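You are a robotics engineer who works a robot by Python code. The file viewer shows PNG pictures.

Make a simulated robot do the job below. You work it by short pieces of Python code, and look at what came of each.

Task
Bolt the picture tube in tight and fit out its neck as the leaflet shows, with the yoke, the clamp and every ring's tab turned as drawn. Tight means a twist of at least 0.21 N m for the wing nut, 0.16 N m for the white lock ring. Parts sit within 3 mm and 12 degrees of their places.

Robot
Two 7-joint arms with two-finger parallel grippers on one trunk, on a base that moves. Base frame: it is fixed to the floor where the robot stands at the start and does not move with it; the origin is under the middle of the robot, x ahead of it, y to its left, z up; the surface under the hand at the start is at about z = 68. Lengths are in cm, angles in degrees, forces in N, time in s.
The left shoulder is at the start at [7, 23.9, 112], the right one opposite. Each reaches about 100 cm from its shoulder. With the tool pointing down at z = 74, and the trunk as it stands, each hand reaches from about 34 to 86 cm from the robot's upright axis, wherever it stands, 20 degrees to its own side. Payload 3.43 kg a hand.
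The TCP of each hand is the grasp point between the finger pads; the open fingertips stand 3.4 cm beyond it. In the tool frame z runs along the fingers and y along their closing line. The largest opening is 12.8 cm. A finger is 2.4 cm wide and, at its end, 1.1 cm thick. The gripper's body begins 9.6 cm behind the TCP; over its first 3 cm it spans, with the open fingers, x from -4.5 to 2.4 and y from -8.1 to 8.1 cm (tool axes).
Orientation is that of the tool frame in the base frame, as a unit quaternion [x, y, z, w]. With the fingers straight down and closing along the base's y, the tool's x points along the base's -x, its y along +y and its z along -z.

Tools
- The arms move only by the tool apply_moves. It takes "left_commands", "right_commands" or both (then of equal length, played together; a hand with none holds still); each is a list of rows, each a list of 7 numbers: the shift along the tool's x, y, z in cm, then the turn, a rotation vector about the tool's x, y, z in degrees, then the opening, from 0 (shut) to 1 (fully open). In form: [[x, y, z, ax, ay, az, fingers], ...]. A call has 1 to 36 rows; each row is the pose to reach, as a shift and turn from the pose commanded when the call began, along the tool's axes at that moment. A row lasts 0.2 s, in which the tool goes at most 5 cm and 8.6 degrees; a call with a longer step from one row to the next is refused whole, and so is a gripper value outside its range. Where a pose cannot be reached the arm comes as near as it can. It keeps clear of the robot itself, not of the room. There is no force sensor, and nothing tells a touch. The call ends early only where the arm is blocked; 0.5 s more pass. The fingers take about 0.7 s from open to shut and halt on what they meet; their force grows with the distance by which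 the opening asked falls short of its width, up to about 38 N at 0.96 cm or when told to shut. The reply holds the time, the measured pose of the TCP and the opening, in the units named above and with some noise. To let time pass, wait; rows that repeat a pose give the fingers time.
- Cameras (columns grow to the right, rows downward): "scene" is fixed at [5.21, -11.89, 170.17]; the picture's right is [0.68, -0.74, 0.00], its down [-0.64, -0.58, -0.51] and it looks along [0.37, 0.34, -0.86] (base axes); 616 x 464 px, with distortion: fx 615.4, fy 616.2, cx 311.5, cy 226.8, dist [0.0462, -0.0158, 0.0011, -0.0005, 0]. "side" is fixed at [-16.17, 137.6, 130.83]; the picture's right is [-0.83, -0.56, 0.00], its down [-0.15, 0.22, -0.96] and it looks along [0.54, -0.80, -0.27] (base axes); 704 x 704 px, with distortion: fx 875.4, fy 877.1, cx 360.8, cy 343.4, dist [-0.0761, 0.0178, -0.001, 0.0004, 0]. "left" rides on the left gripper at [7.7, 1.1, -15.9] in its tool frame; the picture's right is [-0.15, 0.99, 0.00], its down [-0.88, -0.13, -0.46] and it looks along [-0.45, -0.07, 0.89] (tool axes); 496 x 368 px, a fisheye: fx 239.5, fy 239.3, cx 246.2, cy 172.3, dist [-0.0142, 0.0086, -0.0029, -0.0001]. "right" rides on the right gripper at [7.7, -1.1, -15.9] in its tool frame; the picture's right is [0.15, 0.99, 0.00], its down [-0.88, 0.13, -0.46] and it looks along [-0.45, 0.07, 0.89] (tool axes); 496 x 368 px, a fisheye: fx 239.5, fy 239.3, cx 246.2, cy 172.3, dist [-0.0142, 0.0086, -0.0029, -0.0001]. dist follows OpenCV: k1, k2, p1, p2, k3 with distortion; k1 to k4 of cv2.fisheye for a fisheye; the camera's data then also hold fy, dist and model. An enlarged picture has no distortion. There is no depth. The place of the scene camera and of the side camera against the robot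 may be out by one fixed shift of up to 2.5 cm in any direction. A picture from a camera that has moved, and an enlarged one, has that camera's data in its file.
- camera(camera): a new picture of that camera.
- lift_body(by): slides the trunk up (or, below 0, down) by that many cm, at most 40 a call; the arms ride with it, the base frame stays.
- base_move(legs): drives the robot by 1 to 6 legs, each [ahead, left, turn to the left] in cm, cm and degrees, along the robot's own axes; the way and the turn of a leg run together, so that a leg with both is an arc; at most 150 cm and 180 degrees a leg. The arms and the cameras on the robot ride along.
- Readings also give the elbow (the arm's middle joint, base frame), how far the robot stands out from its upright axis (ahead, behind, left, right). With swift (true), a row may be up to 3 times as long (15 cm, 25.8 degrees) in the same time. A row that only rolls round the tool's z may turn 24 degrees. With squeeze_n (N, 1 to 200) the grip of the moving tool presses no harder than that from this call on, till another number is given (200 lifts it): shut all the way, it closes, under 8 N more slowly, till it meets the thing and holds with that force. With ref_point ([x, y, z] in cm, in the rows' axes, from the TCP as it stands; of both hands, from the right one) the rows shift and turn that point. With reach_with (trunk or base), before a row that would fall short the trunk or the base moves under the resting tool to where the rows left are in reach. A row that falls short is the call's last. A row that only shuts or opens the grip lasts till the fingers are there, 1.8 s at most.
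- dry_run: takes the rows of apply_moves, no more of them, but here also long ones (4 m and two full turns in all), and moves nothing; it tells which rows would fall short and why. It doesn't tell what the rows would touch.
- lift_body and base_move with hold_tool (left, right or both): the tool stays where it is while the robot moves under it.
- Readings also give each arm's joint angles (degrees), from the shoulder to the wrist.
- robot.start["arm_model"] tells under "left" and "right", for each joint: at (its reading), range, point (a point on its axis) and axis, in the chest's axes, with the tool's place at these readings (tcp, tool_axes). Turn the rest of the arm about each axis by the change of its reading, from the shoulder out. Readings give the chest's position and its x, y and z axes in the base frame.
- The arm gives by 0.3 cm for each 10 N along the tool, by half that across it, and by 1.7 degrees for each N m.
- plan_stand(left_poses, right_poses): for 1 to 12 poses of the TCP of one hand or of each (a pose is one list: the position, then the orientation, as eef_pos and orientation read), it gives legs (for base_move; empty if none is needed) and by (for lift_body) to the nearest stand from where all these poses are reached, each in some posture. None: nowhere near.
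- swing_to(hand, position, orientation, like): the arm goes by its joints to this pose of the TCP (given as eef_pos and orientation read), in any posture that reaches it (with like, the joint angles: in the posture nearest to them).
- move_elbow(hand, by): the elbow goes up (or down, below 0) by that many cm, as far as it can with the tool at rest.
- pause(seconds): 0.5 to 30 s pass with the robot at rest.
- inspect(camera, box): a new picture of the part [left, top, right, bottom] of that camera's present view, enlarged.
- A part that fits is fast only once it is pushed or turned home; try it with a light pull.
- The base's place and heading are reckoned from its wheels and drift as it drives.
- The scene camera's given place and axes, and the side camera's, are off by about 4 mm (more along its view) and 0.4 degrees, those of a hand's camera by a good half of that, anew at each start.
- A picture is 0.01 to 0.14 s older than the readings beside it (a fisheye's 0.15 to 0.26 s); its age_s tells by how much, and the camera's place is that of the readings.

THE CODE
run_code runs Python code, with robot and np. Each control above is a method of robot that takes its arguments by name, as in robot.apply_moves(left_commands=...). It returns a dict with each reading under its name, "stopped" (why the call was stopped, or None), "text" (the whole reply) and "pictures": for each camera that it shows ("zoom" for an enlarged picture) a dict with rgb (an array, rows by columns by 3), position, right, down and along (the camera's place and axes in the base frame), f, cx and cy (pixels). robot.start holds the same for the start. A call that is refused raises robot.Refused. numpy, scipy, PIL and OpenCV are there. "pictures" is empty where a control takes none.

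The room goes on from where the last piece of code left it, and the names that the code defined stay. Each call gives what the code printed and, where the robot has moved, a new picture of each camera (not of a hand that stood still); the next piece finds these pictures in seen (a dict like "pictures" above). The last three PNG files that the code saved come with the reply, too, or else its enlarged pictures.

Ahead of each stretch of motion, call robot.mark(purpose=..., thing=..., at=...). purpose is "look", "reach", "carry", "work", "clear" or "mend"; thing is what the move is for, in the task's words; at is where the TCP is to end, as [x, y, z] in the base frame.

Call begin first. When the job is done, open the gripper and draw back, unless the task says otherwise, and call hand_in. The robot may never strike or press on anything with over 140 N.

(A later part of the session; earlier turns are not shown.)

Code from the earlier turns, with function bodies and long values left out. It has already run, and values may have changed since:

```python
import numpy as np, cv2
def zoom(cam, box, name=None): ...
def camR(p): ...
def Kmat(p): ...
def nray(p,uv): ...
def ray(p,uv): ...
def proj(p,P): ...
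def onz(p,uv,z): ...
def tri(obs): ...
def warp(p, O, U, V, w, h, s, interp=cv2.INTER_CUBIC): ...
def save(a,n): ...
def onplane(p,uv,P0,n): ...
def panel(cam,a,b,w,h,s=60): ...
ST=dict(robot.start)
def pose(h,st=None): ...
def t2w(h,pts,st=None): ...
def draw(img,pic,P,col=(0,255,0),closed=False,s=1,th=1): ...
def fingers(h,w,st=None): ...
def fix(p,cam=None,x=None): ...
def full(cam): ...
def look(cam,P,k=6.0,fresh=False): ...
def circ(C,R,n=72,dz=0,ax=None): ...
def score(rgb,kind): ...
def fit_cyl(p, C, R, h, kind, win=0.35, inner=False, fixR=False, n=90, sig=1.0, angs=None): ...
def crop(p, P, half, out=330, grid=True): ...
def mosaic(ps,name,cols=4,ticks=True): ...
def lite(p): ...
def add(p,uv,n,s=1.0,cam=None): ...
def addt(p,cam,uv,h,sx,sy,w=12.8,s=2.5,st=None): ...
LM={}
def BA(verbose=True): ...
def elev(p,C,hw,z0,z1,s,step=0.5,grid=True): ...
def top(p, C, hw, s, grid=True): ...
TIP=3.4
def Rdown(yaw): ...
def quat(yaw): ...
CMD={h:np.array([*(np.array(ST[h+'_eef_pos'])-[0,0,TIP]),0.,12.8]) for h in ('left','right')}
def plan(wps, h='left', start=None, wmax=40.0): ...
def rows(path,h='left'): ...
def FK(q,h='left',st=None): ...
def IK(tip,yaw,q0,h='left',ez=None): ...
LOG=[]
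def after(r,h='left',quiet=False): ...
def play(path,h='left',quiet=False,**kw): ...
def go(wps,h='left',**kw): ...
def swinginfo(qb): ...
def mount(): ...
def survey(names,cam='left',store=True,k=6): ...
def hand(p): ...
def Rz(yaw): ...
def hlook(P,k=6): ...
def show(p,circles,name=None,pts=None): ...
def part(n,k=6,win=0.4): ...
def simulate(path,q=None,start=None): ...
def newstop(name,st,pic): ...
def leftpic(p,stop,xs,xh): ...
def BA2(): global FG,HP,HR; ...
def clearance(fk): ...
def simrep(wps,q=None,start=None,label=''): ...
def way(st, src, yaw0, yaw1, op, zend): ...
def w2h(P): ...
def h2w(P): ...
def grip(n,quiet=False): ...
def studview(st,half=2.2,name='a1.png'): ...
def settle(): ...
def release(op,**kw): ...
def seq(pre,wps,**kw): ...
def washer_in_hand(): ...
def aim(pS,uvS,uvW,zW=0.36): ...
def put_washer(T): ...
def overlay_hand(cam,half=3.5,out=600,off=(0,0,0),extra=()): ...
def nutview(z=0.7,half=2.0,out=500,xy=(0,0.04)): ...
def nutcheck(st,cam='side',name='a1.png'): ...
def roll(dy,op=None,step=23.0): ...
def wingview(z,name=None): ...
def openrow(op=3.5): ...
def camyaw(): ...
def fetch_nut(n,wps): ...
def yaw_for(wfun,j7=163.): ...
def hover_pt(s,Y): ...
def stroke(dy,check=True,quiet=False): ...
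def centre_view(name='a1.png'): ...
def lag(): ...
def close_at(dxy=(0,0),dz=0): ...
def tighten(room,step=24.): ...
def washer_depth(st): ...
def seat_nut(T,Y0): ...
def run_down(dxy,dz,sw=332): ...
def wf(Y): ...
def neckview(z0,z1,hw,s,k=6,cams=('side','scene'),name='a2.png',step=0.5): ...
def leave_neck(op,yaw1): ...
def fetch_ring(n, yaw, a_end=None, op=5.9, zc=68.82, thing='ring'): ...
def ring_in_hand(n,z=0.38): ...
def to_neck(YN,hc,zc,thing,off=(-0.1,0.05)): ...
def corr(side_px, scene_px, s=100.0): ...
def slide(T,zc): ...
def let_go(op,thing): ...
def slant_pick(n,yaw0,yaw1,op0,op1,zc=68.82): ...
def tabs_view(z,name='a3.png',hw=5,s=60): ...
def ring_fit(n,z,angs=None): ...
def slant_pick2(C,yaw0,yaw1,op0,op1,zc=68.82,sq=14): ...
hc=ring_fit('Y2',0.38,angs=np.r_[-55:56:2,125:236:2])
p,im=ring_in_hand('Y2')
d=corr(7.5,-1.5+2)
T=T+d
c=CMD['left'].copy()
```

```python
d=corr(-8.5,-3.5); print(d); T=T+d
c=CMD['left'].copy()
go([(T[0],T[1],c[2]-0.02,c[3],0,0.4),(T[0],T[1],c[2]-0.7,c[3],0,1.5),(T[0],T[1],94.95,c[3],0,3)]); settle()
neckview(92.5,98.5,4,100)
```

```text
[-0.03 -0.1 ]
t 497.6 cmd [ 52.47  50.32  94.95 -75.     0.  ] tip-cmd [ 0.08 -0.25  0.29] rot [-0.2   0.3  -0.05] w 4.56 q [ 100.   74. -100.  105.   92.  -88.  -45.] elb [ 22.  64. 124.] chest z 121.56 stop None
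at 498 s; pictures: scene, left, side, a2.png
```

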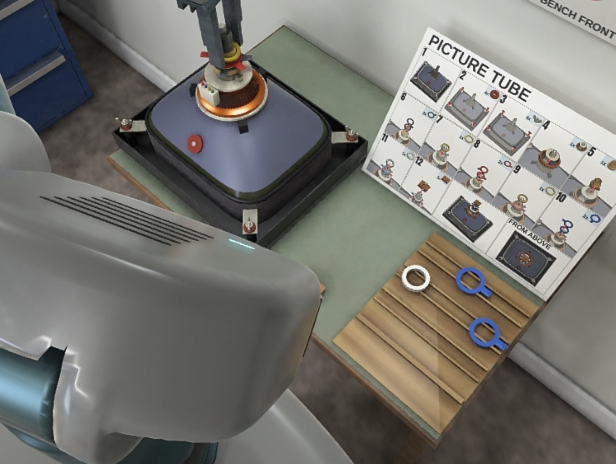

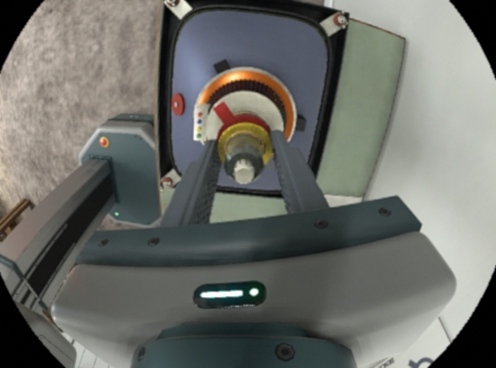

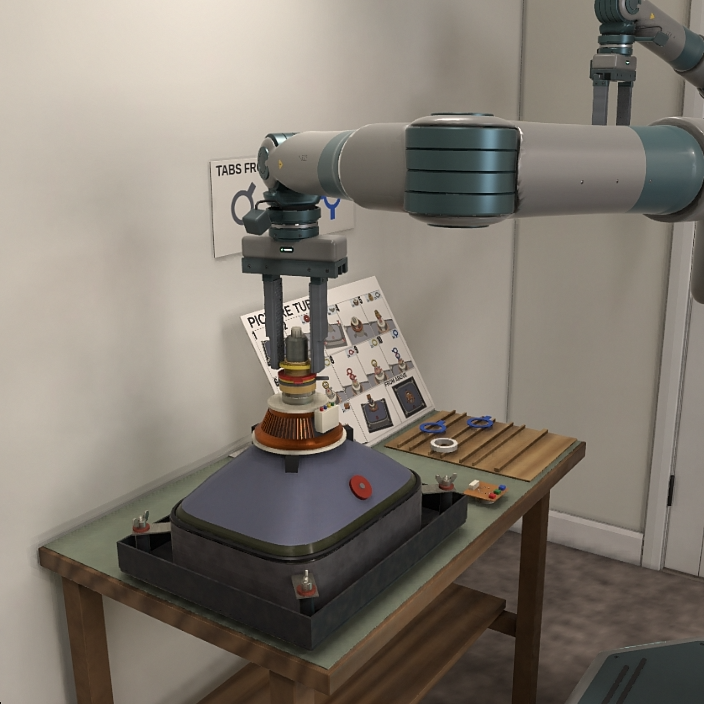

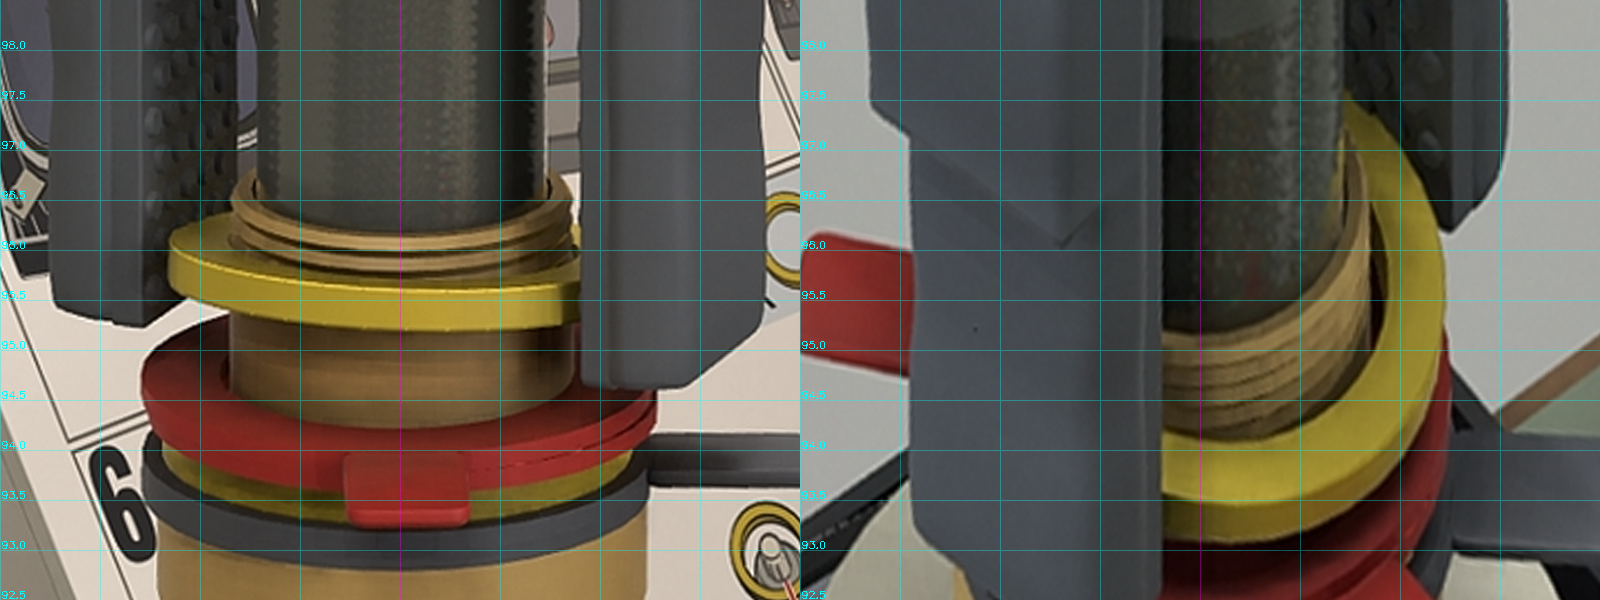

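```python
let_go(5.4,'yellow spacer'); settle(); print(LOG[-1])
neckview(92.5,98.5,4,100); tabs_view(94.7)
```

```text
('left', array([ 52.47,  50.32,  94.95, -75.  ,   5.4 ]), array([52.6 , 50.23, 94.94]), array([ 0.  ,  0.  , -0.05]), 5.35, [99.3, 74.4, -100.6, 105.0, 91.9, -87.7, -44.7])
at 499 s; pictures: scene, left, side, a2.png, a3.png
```

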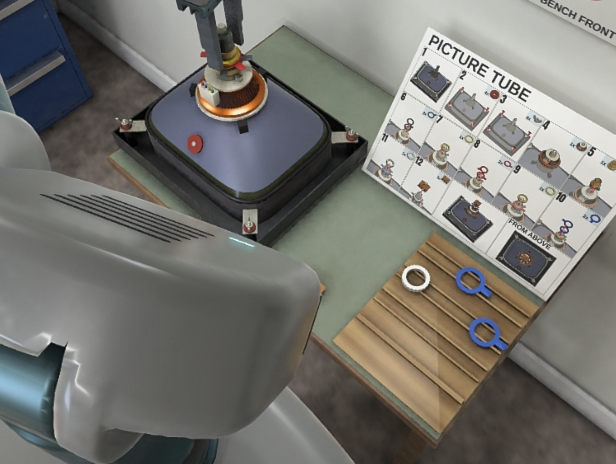

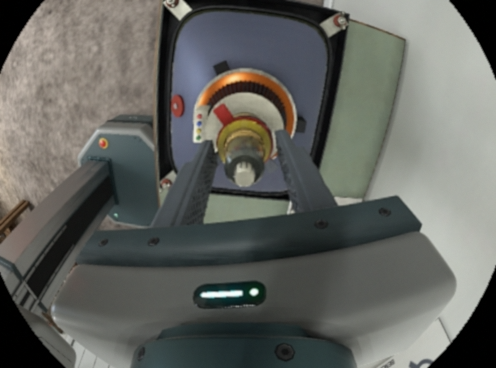

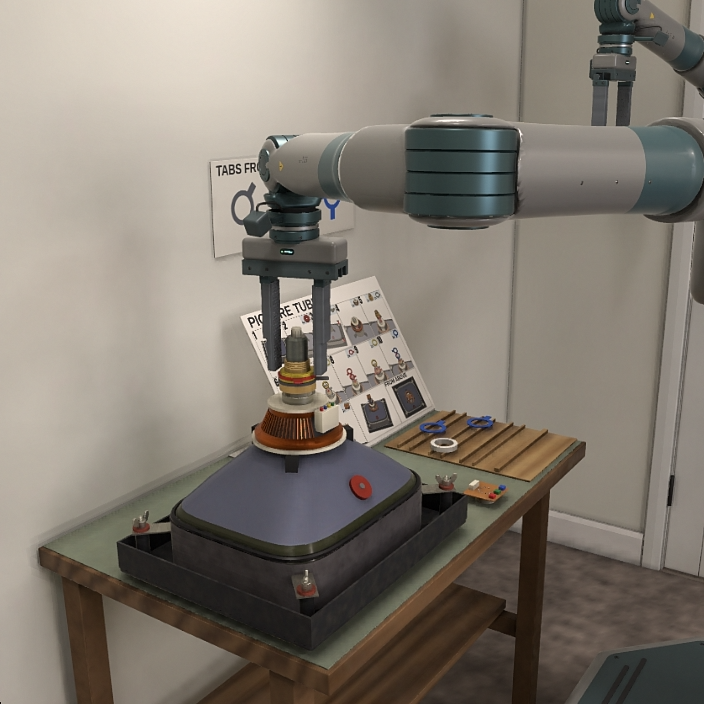

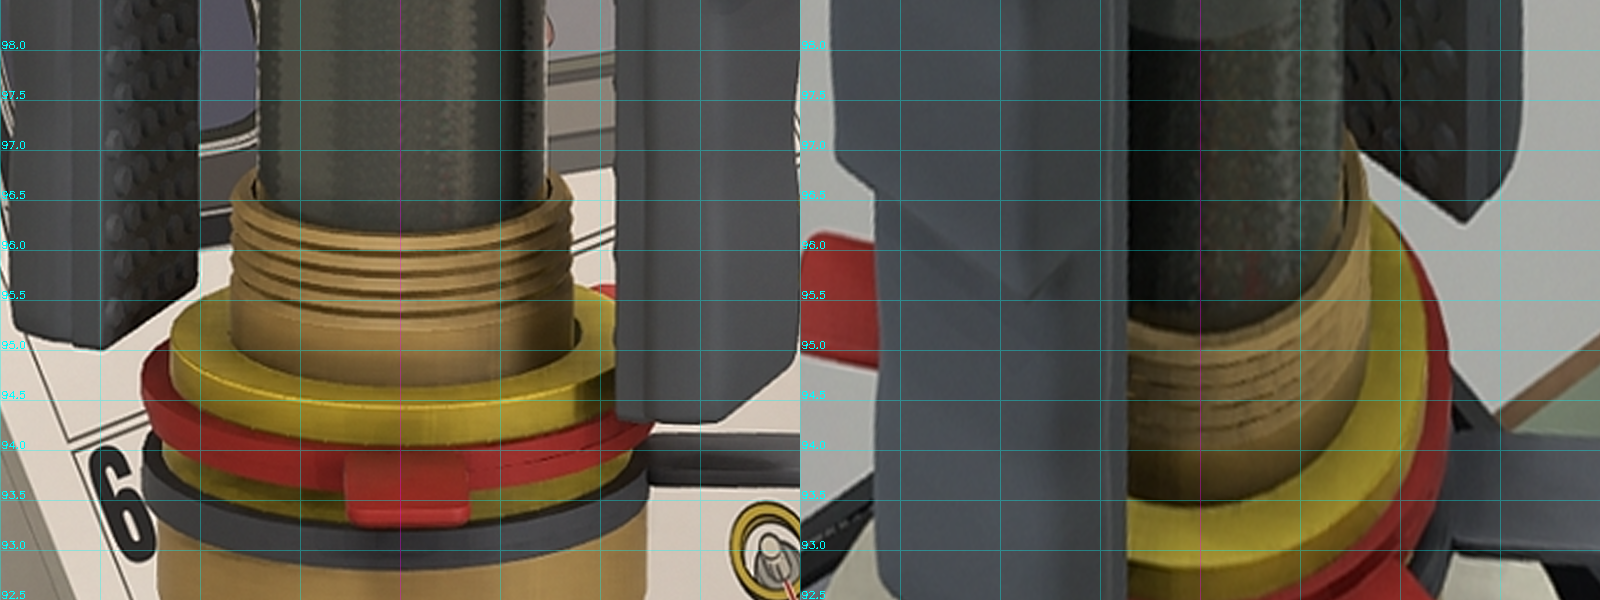

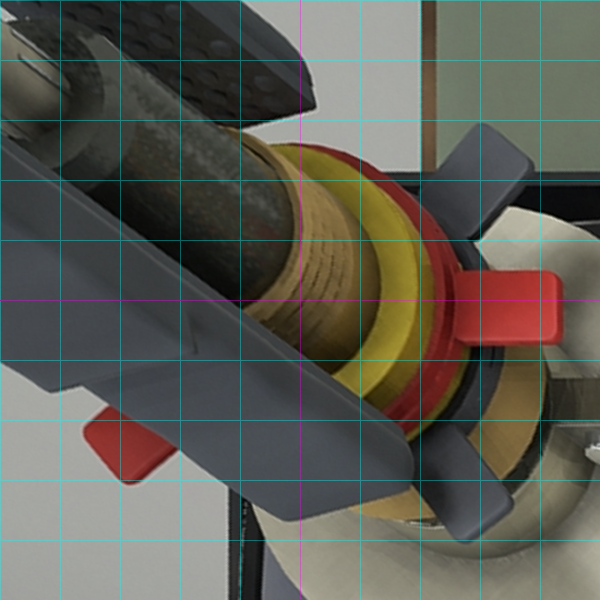

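```python
fetch_ring('B1',-78,a_end=-78,op=6.0,thing='blue ring')
p,f=part('B1',k=4); print(h2w(f['C']),f['inl'],LM['B1'])
C=np.array([*LM['B1'][:2],69.2]); save(top(look('left',C,2.0),C,7,50),'a1.png')
```

```text
rows 22 clear 9.9 err 0.00 q [  75.    4. -108.   86.   75.  -71.    9.]
t 505.3 cmd [ 53.29  -7.52  70.6  -78.     6.  ] tip-cmd [ 0.06 -0.2   0.13] rot [-0.16 -0.02  0.18] w 6.03 q [  76.    4. -108.   87.   76.  -70.   10.] elb [ 48.  24. 110.] chest z 121.07 stop None
B1 in hand [-0.19 -0.05 -1.39] -> cmd xy [53.2  -7.34 69.19] d [-0.09  0.17  0.  ] R 2.526 med 0.24 inl 83
[53.2  -7.34 69.19] 83 [53.29 -7.52 69.19]
at 506 s; pictures: scene, left, side, a1.png
```

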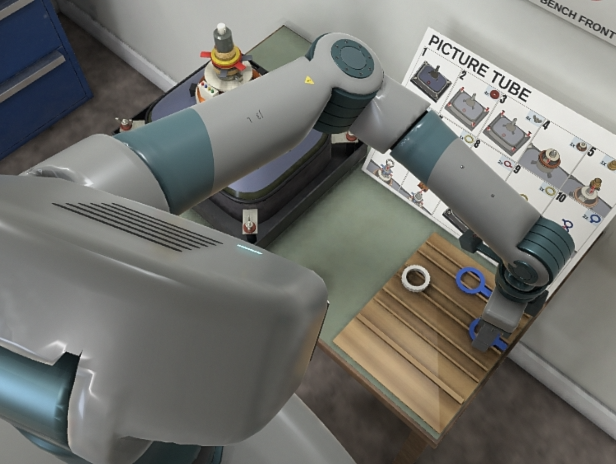

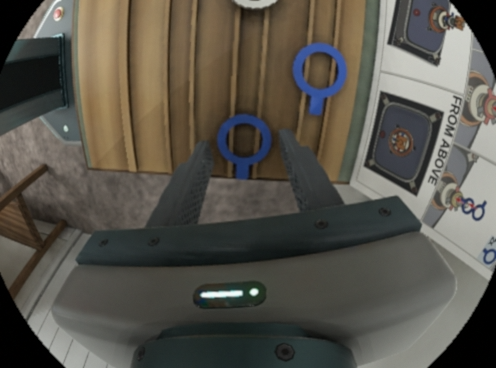

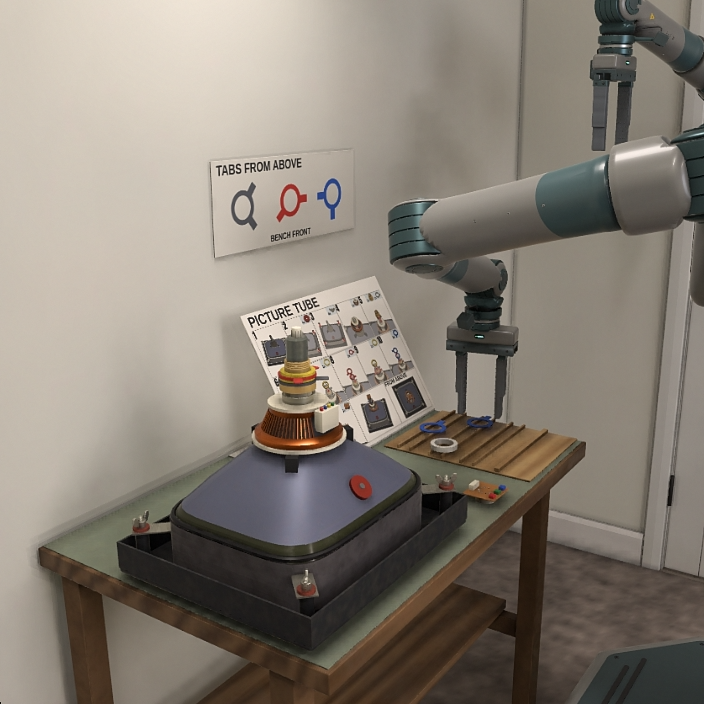

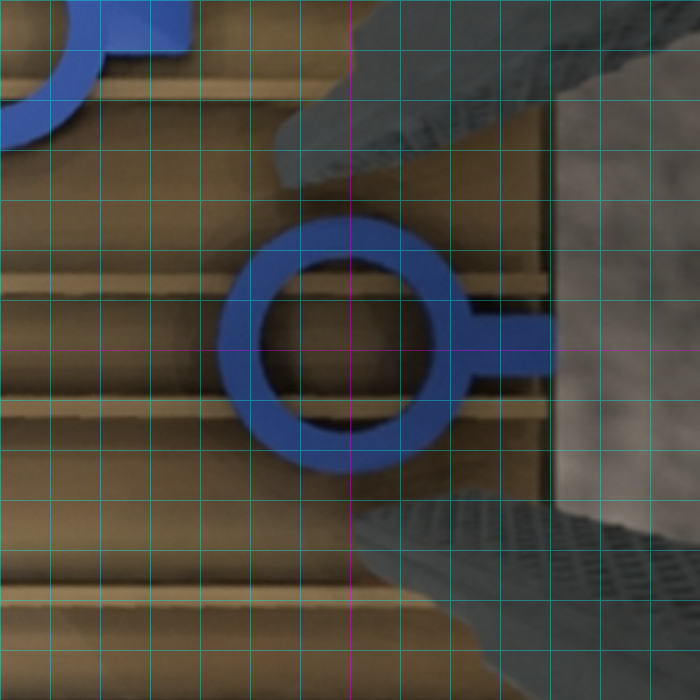

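```python
go([(53.22,-7.45,69.9,-78,6.0,3),(53.22,-7.45,68.82,-78,5.7,3)]); grip(16); settle()
p,im=ring_in_hand('B1'); save(im,'a1.png'); hc=ring_fit('B1',0.38)
```

```text
t 507.4 cmd [ 53.22  -7.45  68.82 -78.     5.7 ] tip-cmd [ 0.12 -0.11  0.09] rot [-0.11  0.23  0.09] w 5.85 q [  74.    4. -109.   85.   75.  -69.    9.] elb [ 48.  24. 109.] chest z 121.07 stop None
t 508.1 cmd [ 53.22  -7.45  68.82 -78.     0.  ] tip-cmd [ 0.13 -0.04 -0.11] rot [0.04 0.41 0.09] w 4.98 q [  74.    4. -109.   85.   75.  -69.    9.] elb [ 48.  23. 109.] chest z 121.07 stop None
B1 in hand [0.01 0.02 0.38] inl 87
at 509 s; pictures: scene, left, side, a1.png
```

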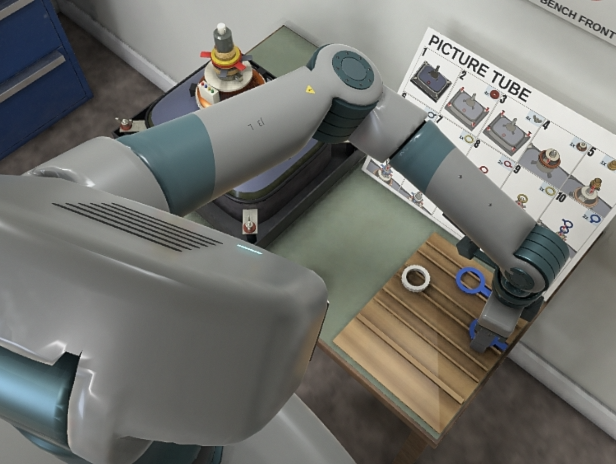

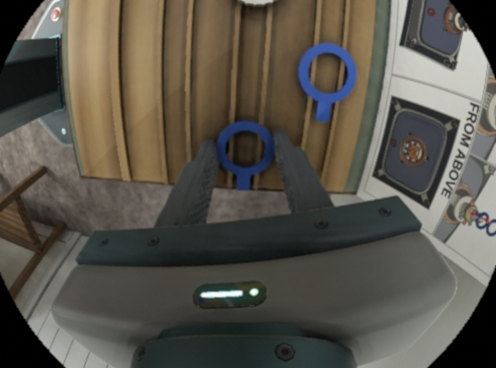

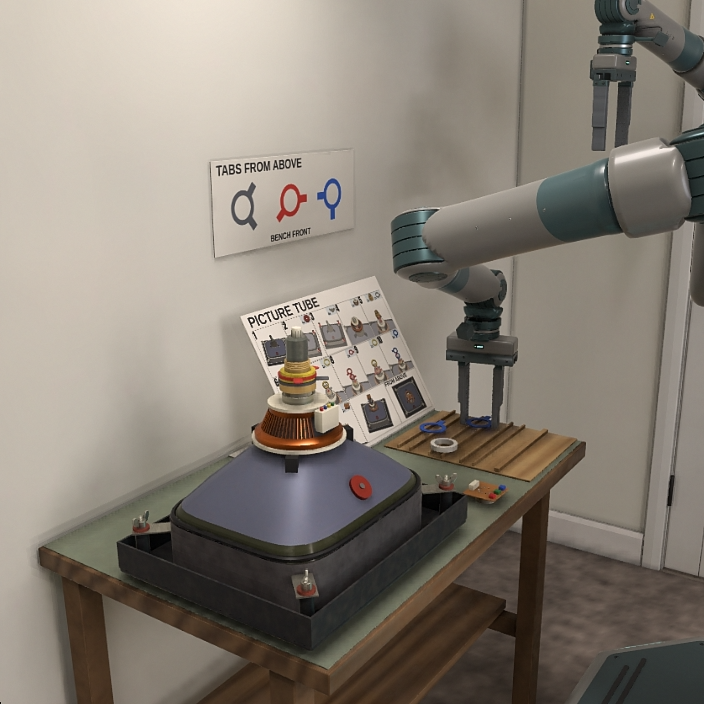

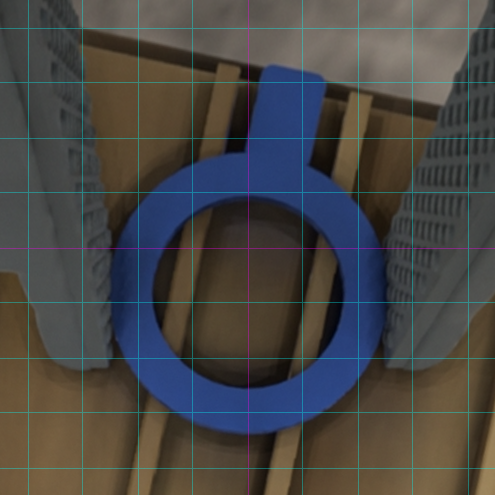

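```python
T=to_neck(-168,hc[:2],96.75,'blue ring',off=(-0.06,0.0))
print(T, ST['left_width'])
neckview(93.5,99.5,4,100)
p,im=ring_in_hand('B1'); save(top(p,np.array([0,0.04,0.5]),5,55),'a1.png')
```

```text
rows 27 clear 10.8 err 0.00 q [ 103.   74. -102.  104.   94.  -89. -139.]
t 515.1 cmd [  52.45   50.45   96.75 -168.      0.  ] tip-cmd [ 0.05  0.03 -0.15] rot [ 0.1   0.13 -0.18] w 4.98 q [ 103.   74. -103.  105.   93.  -89. -138.] elb [ 22.  64. 124.] chest z 121.31 stop None
[52.45 50.45] 4.98
at 516 s; pictures: scene, left, side, a2.png, a1.png
```

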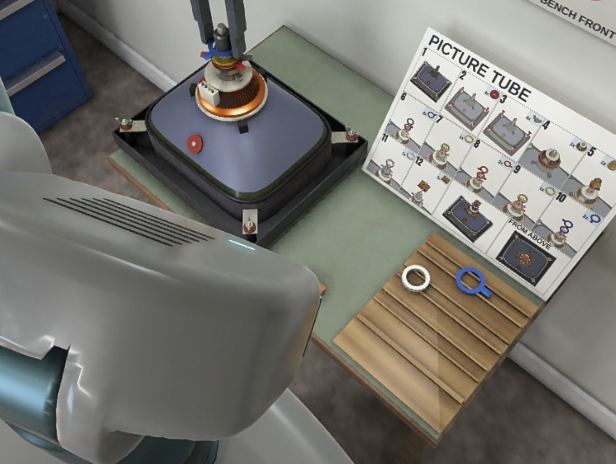

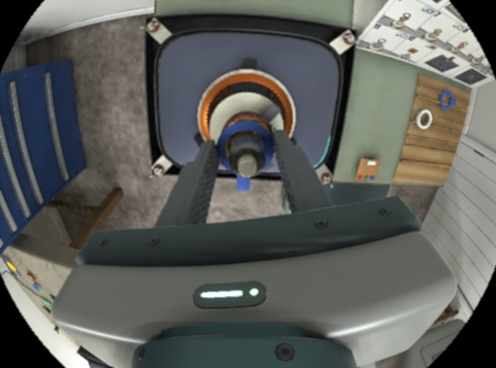

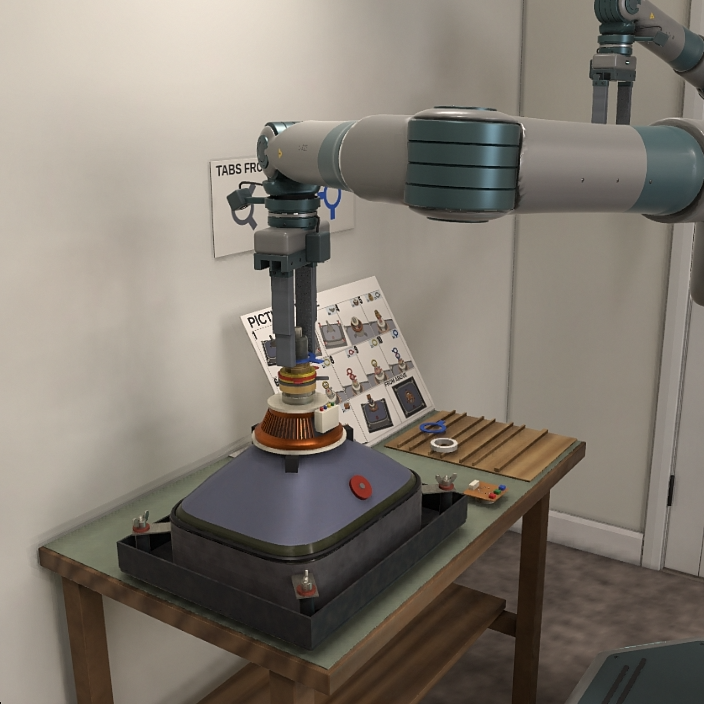

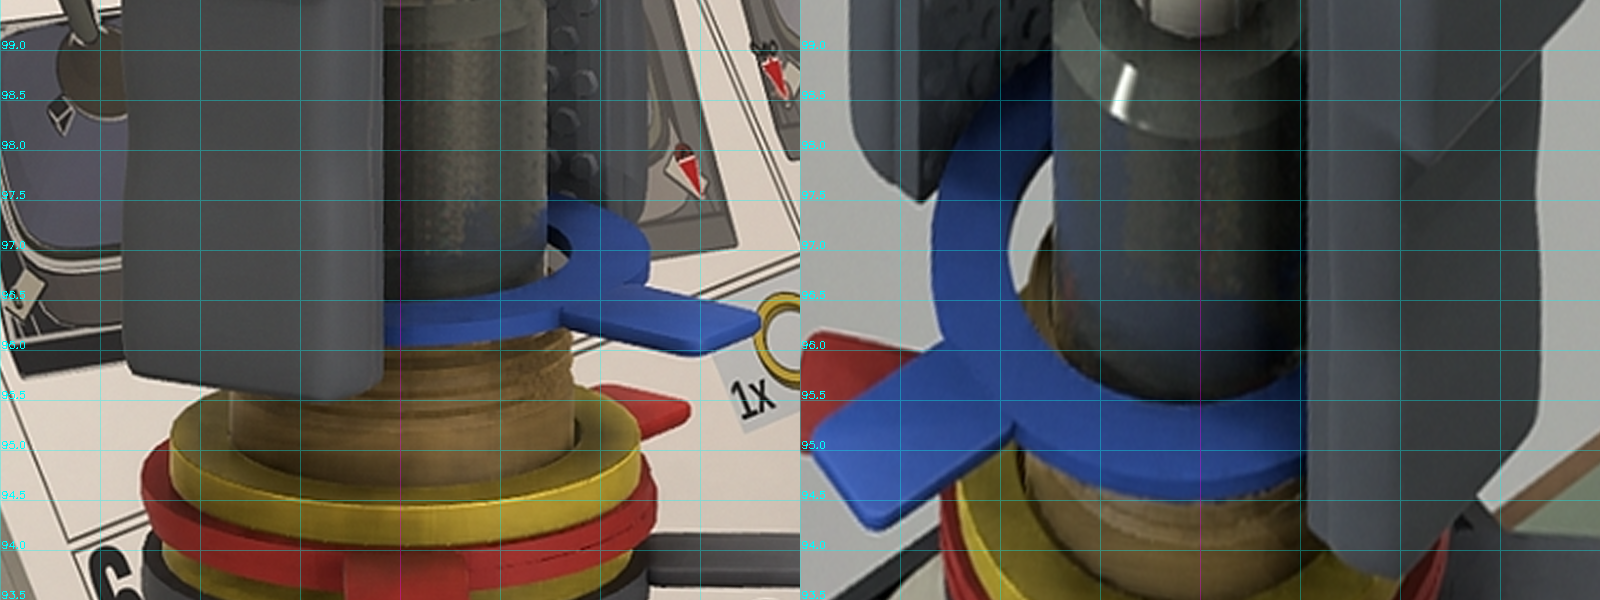

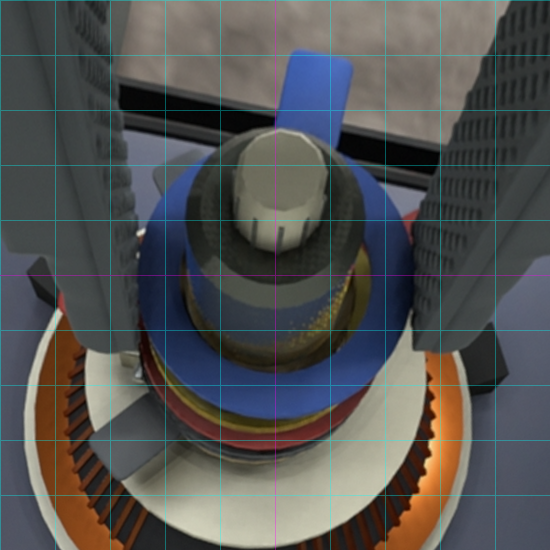

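```python
d=corr(-5,-10); print(d); T=T+d
robot.mark(purpose='carry',thing='blue ring',at=[T[0],T[1],95.35+TIP])
c=CMD['left'].copy()
go([(T[0],T[1],c[2]-0.02,c[3],0,0.4),(T[0],T[1],c[2]-0.5,c[3],0,1.2)])
neckview(93.5,99.5,4,100)
```

```text
[ 0.03 -0.12]
t 516.7 cmd [  52.48   50.33   96.25 -168.      0.  ] tip-cmd [ 0.07 -0.05 -0.03] rot [ 0.09  0.24 -0.18] w 4.98 q [ 103.   74. -103.  105.   93.  -89. -138.] elb [ 22.  64. 124.] chest z 121.31 stop None
at 517 s; pictures: scene, left, side, a2.png
```

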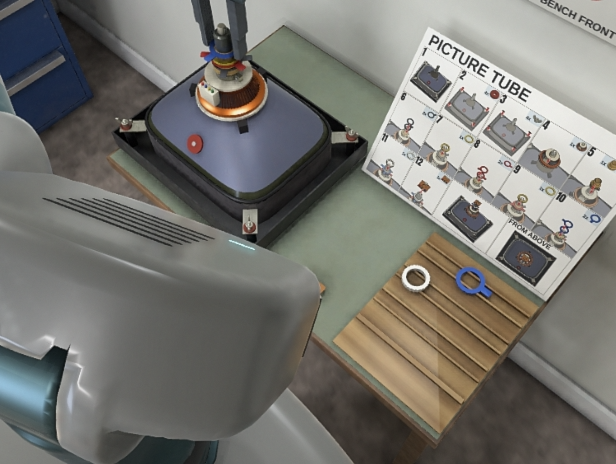

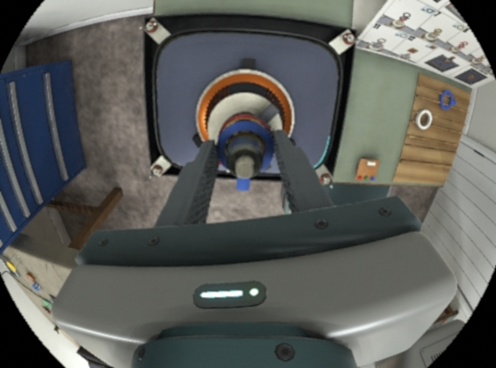

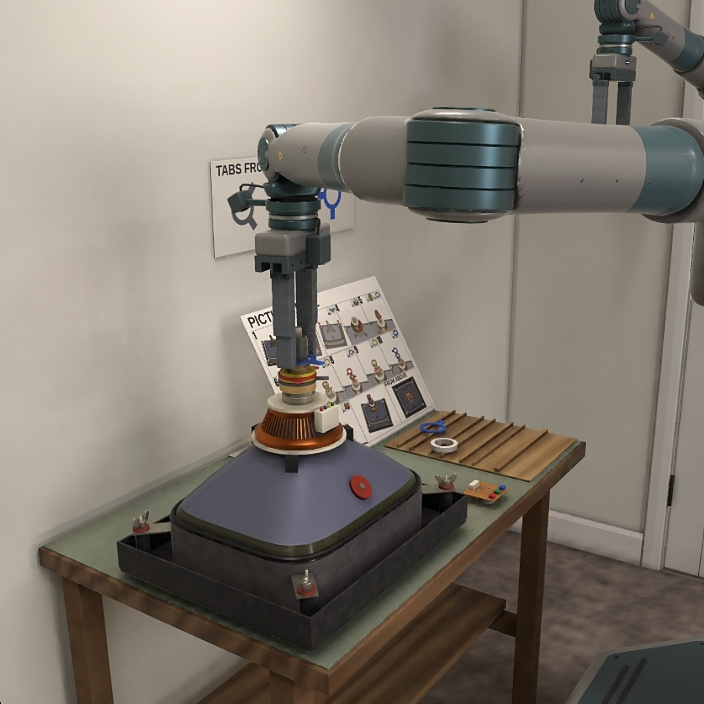

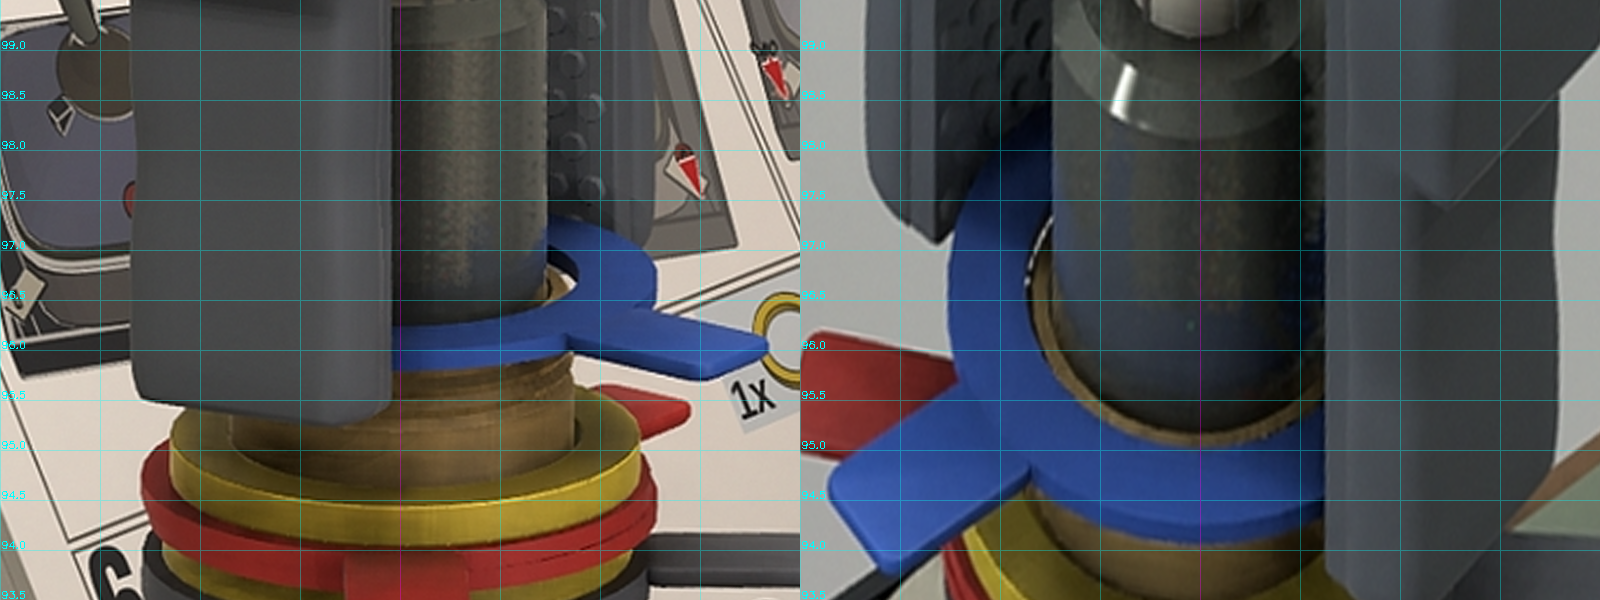

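```python
d=corr(1,4); print(d); T=T+d
c=CMD['left'].copy()
go([(T[0],T[1],c[2]-0.2,c[3],0,1.0),(T[0],T[1],95.35,c[3],0,2)]); settle()
neckview(92.5,98.5,4,100)
```

```text
[-0.02  0.04]
t 517.6 cmd [  52.46   50.37   95.35 -168.      0.  ] tip-cmd [ 0.17 -0.06 -0.14] rot [ 0.09  0.24 -0.18] w 4.98 q [ 102.   74. -103.  105.   93.  -88. -138.] elb [ 22.  64. 124.] chest z 121.31 stop None
at 518 s; pictures: scene, left, side, a2.png
```

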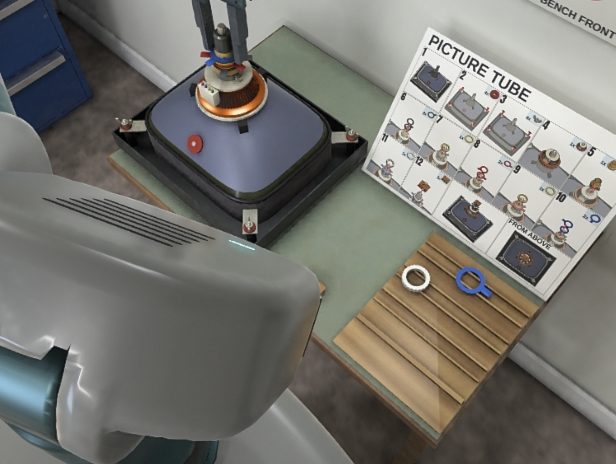

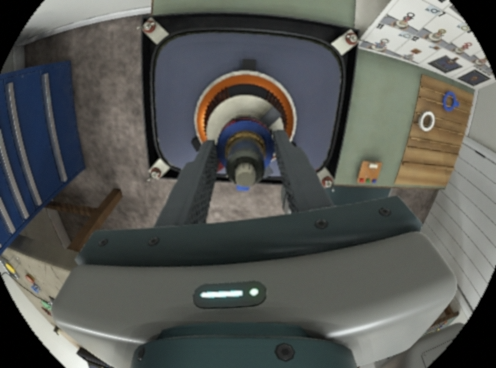

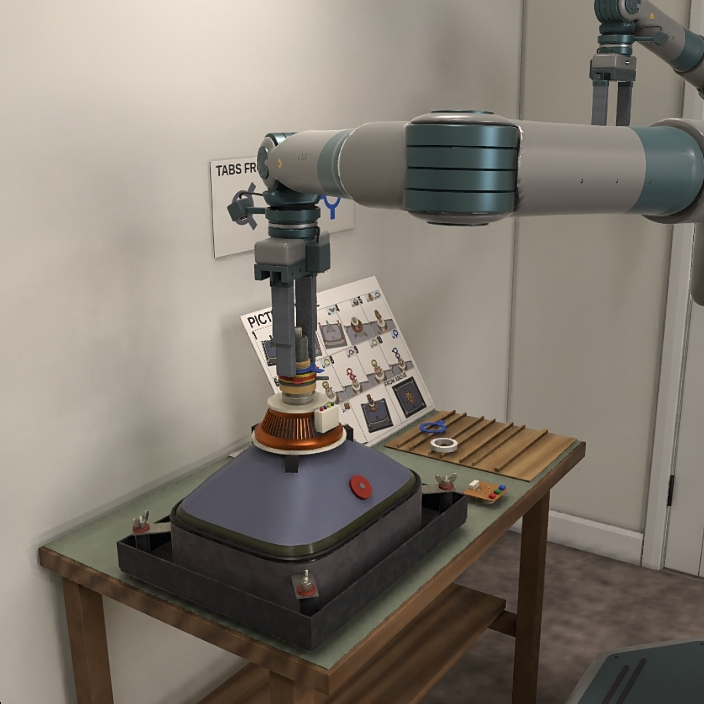

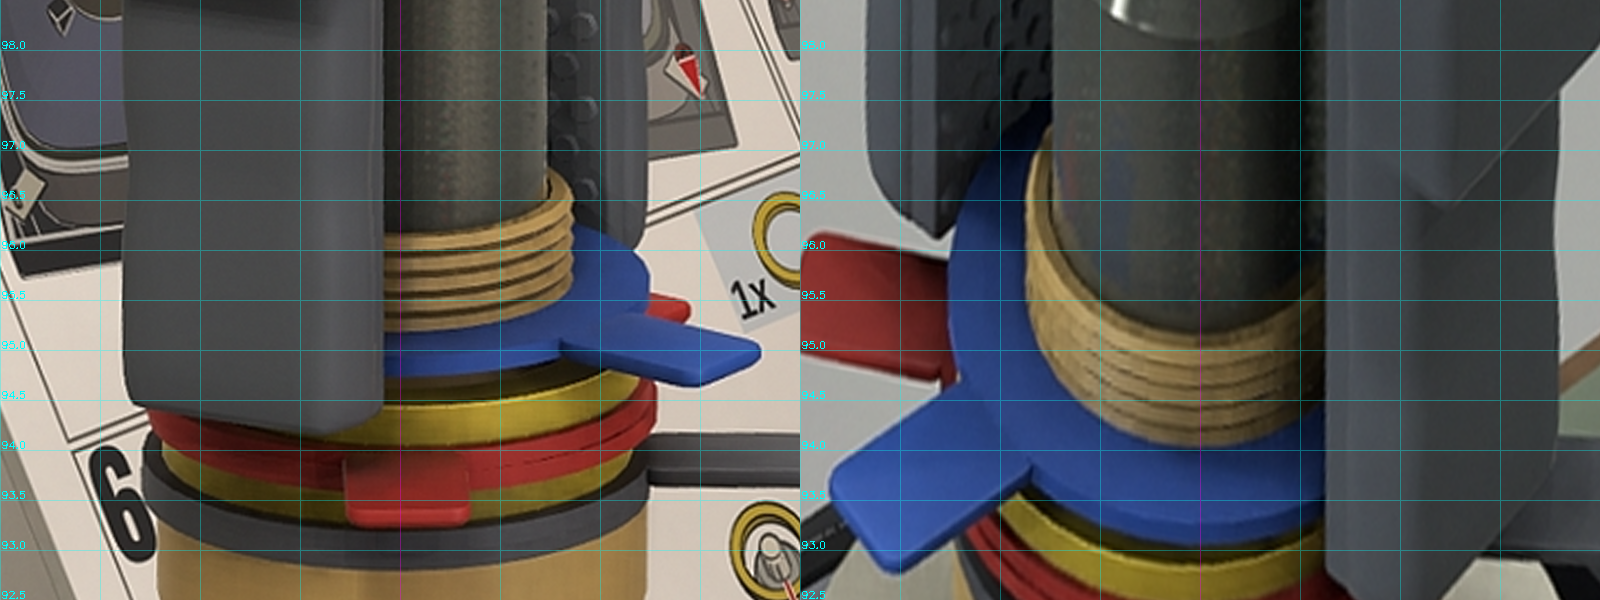

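```python
let_go(5.9,'blue ring')
neckview(92.5,98.5,4,100); tabs_view(95.3)
```

```text
at 519 s; pictures: scene, left, side, a2.png, a3.png
```

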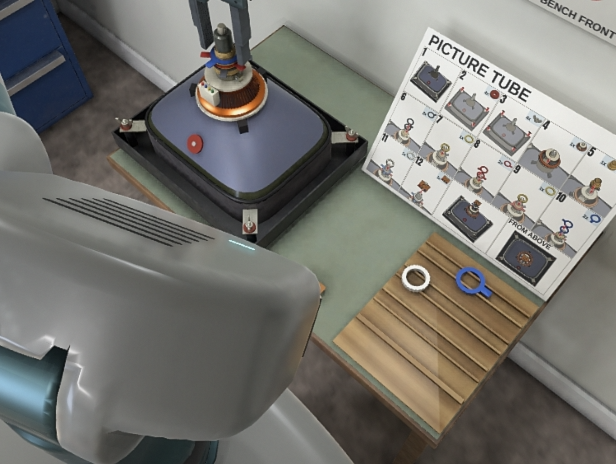

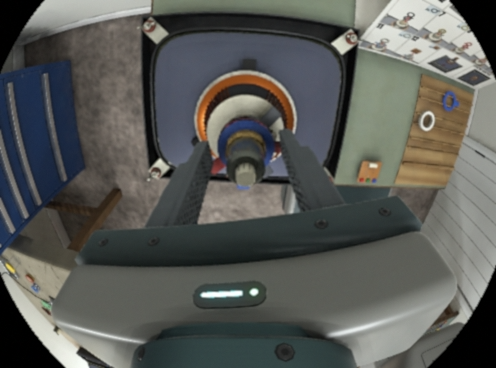

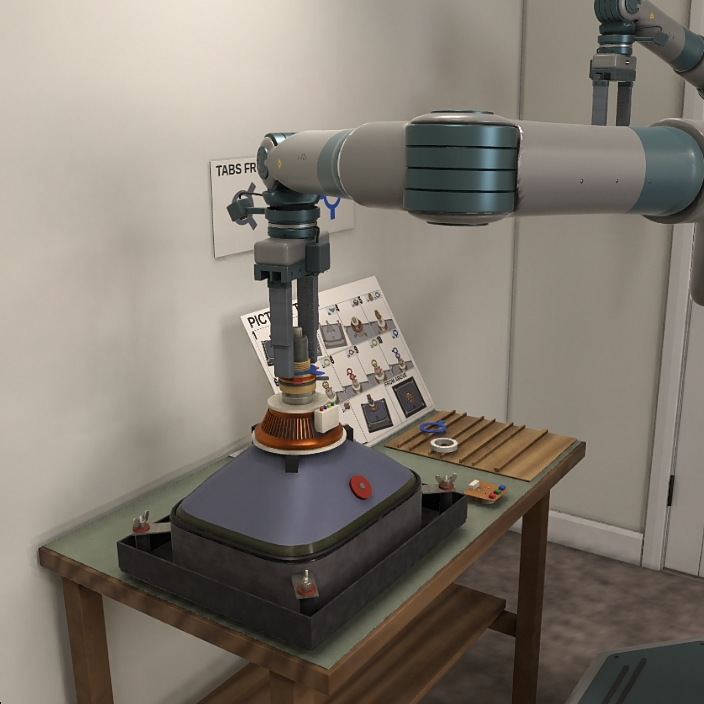

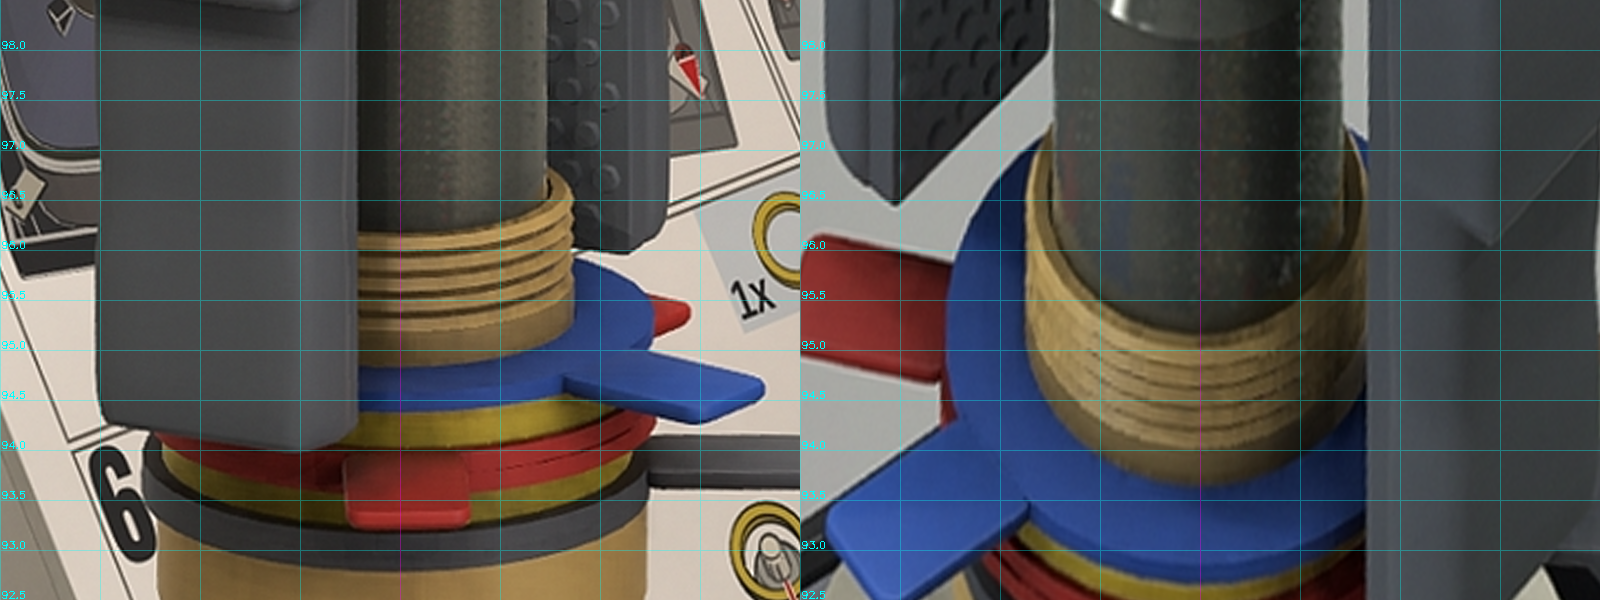

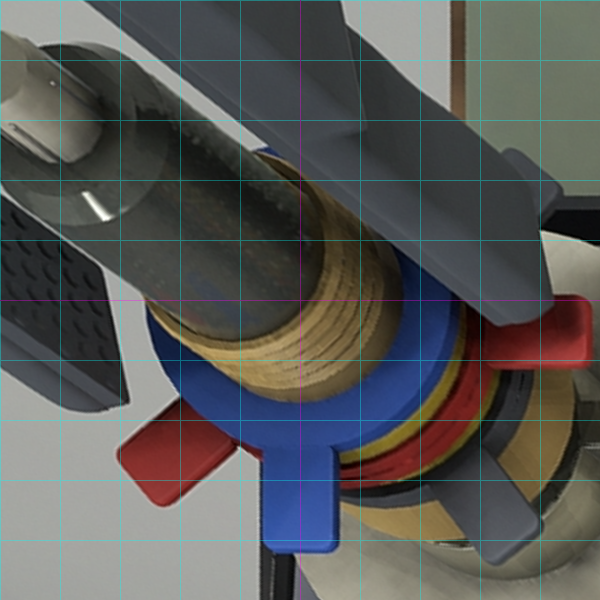

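```python
fetch_ring('B2',-110,a_end=-110,op=6.0,thing='blue ring')
p,f=part('B2',k=4); print(h2w(f['C']),f['inl'],LM['B2'])
C=np.array([*LM['B2'][:2],69.2]); save(top(look('left',C,2.0),C,7,50),'a1.png')
```

```text
rows 21 clear 10.3 err 0.00 q [  77.   11. -108.   81.   80.  -68.  -35.]
t 524.2 cmd [  59.68   -0.21   70.6  -110.      6.  ] tip-cmd [ 0.09 -0.3  -0.11] rot [-0.07  0.09 -0.11] w 5.96 q [  76.   11. -107.   82.   79.  -69.  -35.] elb [ 48.  29. 110.] chest z 121.54 stop None
B2 in hand [-0.09 -0.07 -1.41] -> cmd xy [59.64 -0.11 69.17] d [-0.04  0.11  0.  ] R 2.571 med 0.22 inl 83
[59.64 -0.11 69.17] 83 [59.68 -0.21 69.17]
at 525 s; pictures: scene, left, side, a1.png
```

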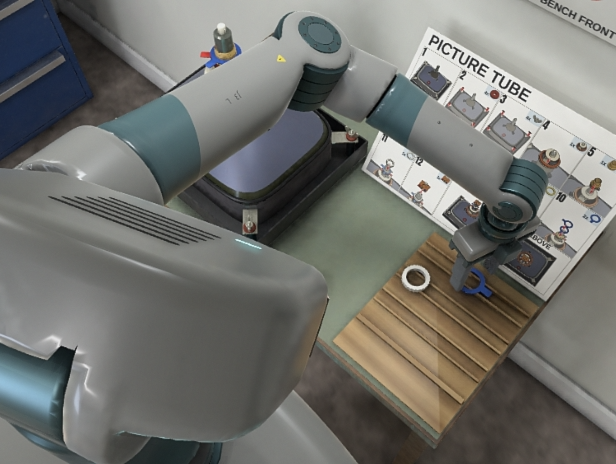

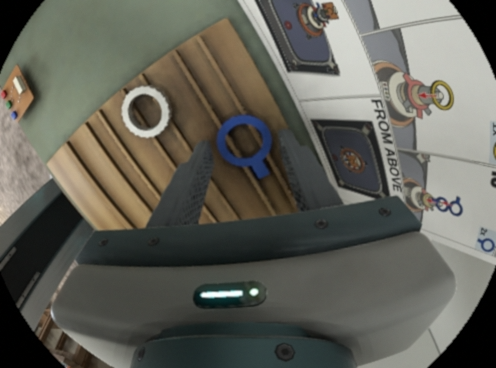

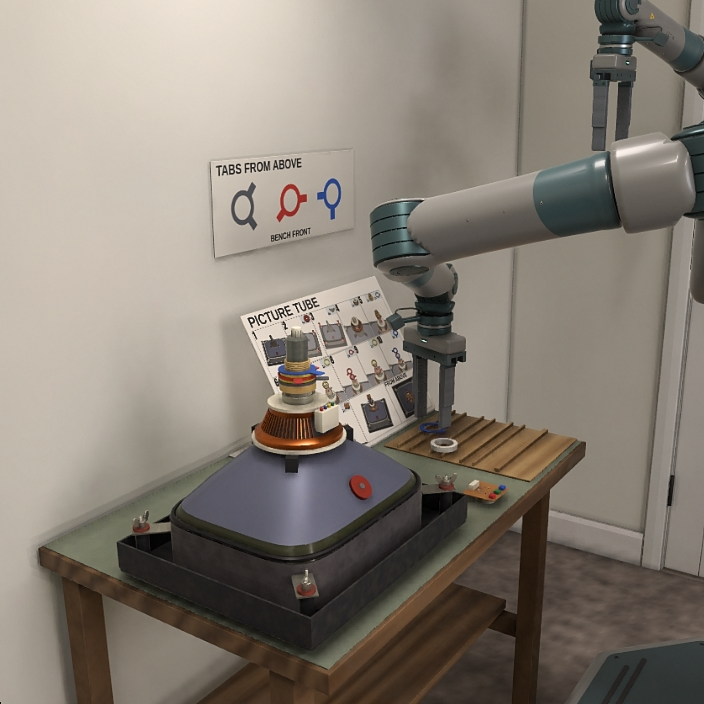

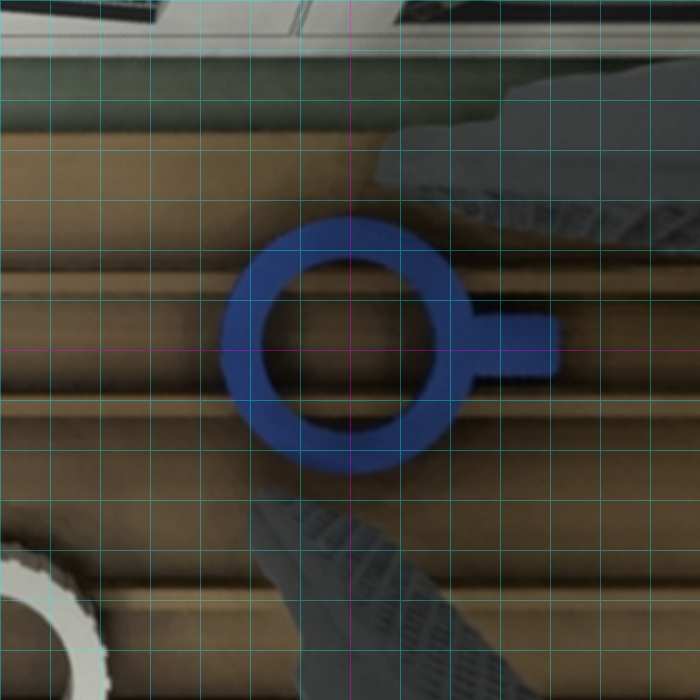

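```python
go([(59.64,-0.18,69.9,-110,6.0,3),(59.64,-0.18,68.84,-110,5.7,3)]); grip(16); settle()
p,im=ring_in_hand('B2'); save(im,'a1.png'); hc=ring_fit('B2',0.38,angs=np.r_[45:56:2,125:236:2,305:361:2])
```

```text
t 526.5 cmd [  59.64   -0.18   68.84 -110.      5.7 ] tip-cmd [-0.02 -0.16  0.05] rot [ 0.19  0.13 -0.2 ] w 5.8 q [  76.   10. -109.   80.   79.  -67.  -36.] elb [ 48.  28. 110.] chest z 121.42 stop None
t 527.2 cmd [  59.64   -0.18   68.84 -110.      0.  ] tip-cmd [-0.03 -0.13  0.05] rot [ 0.09  0.07 -0.2 ] w 5.04 q [  76.   10. -109.   80.   79.  -67.  -36.] elb [ 48.  29. 110.] chest z 121.42 stop None
B2 in hand [0.01 0.02 0.38] inl 89
at 528 s; pictures: scene, left, side, a1.png
```

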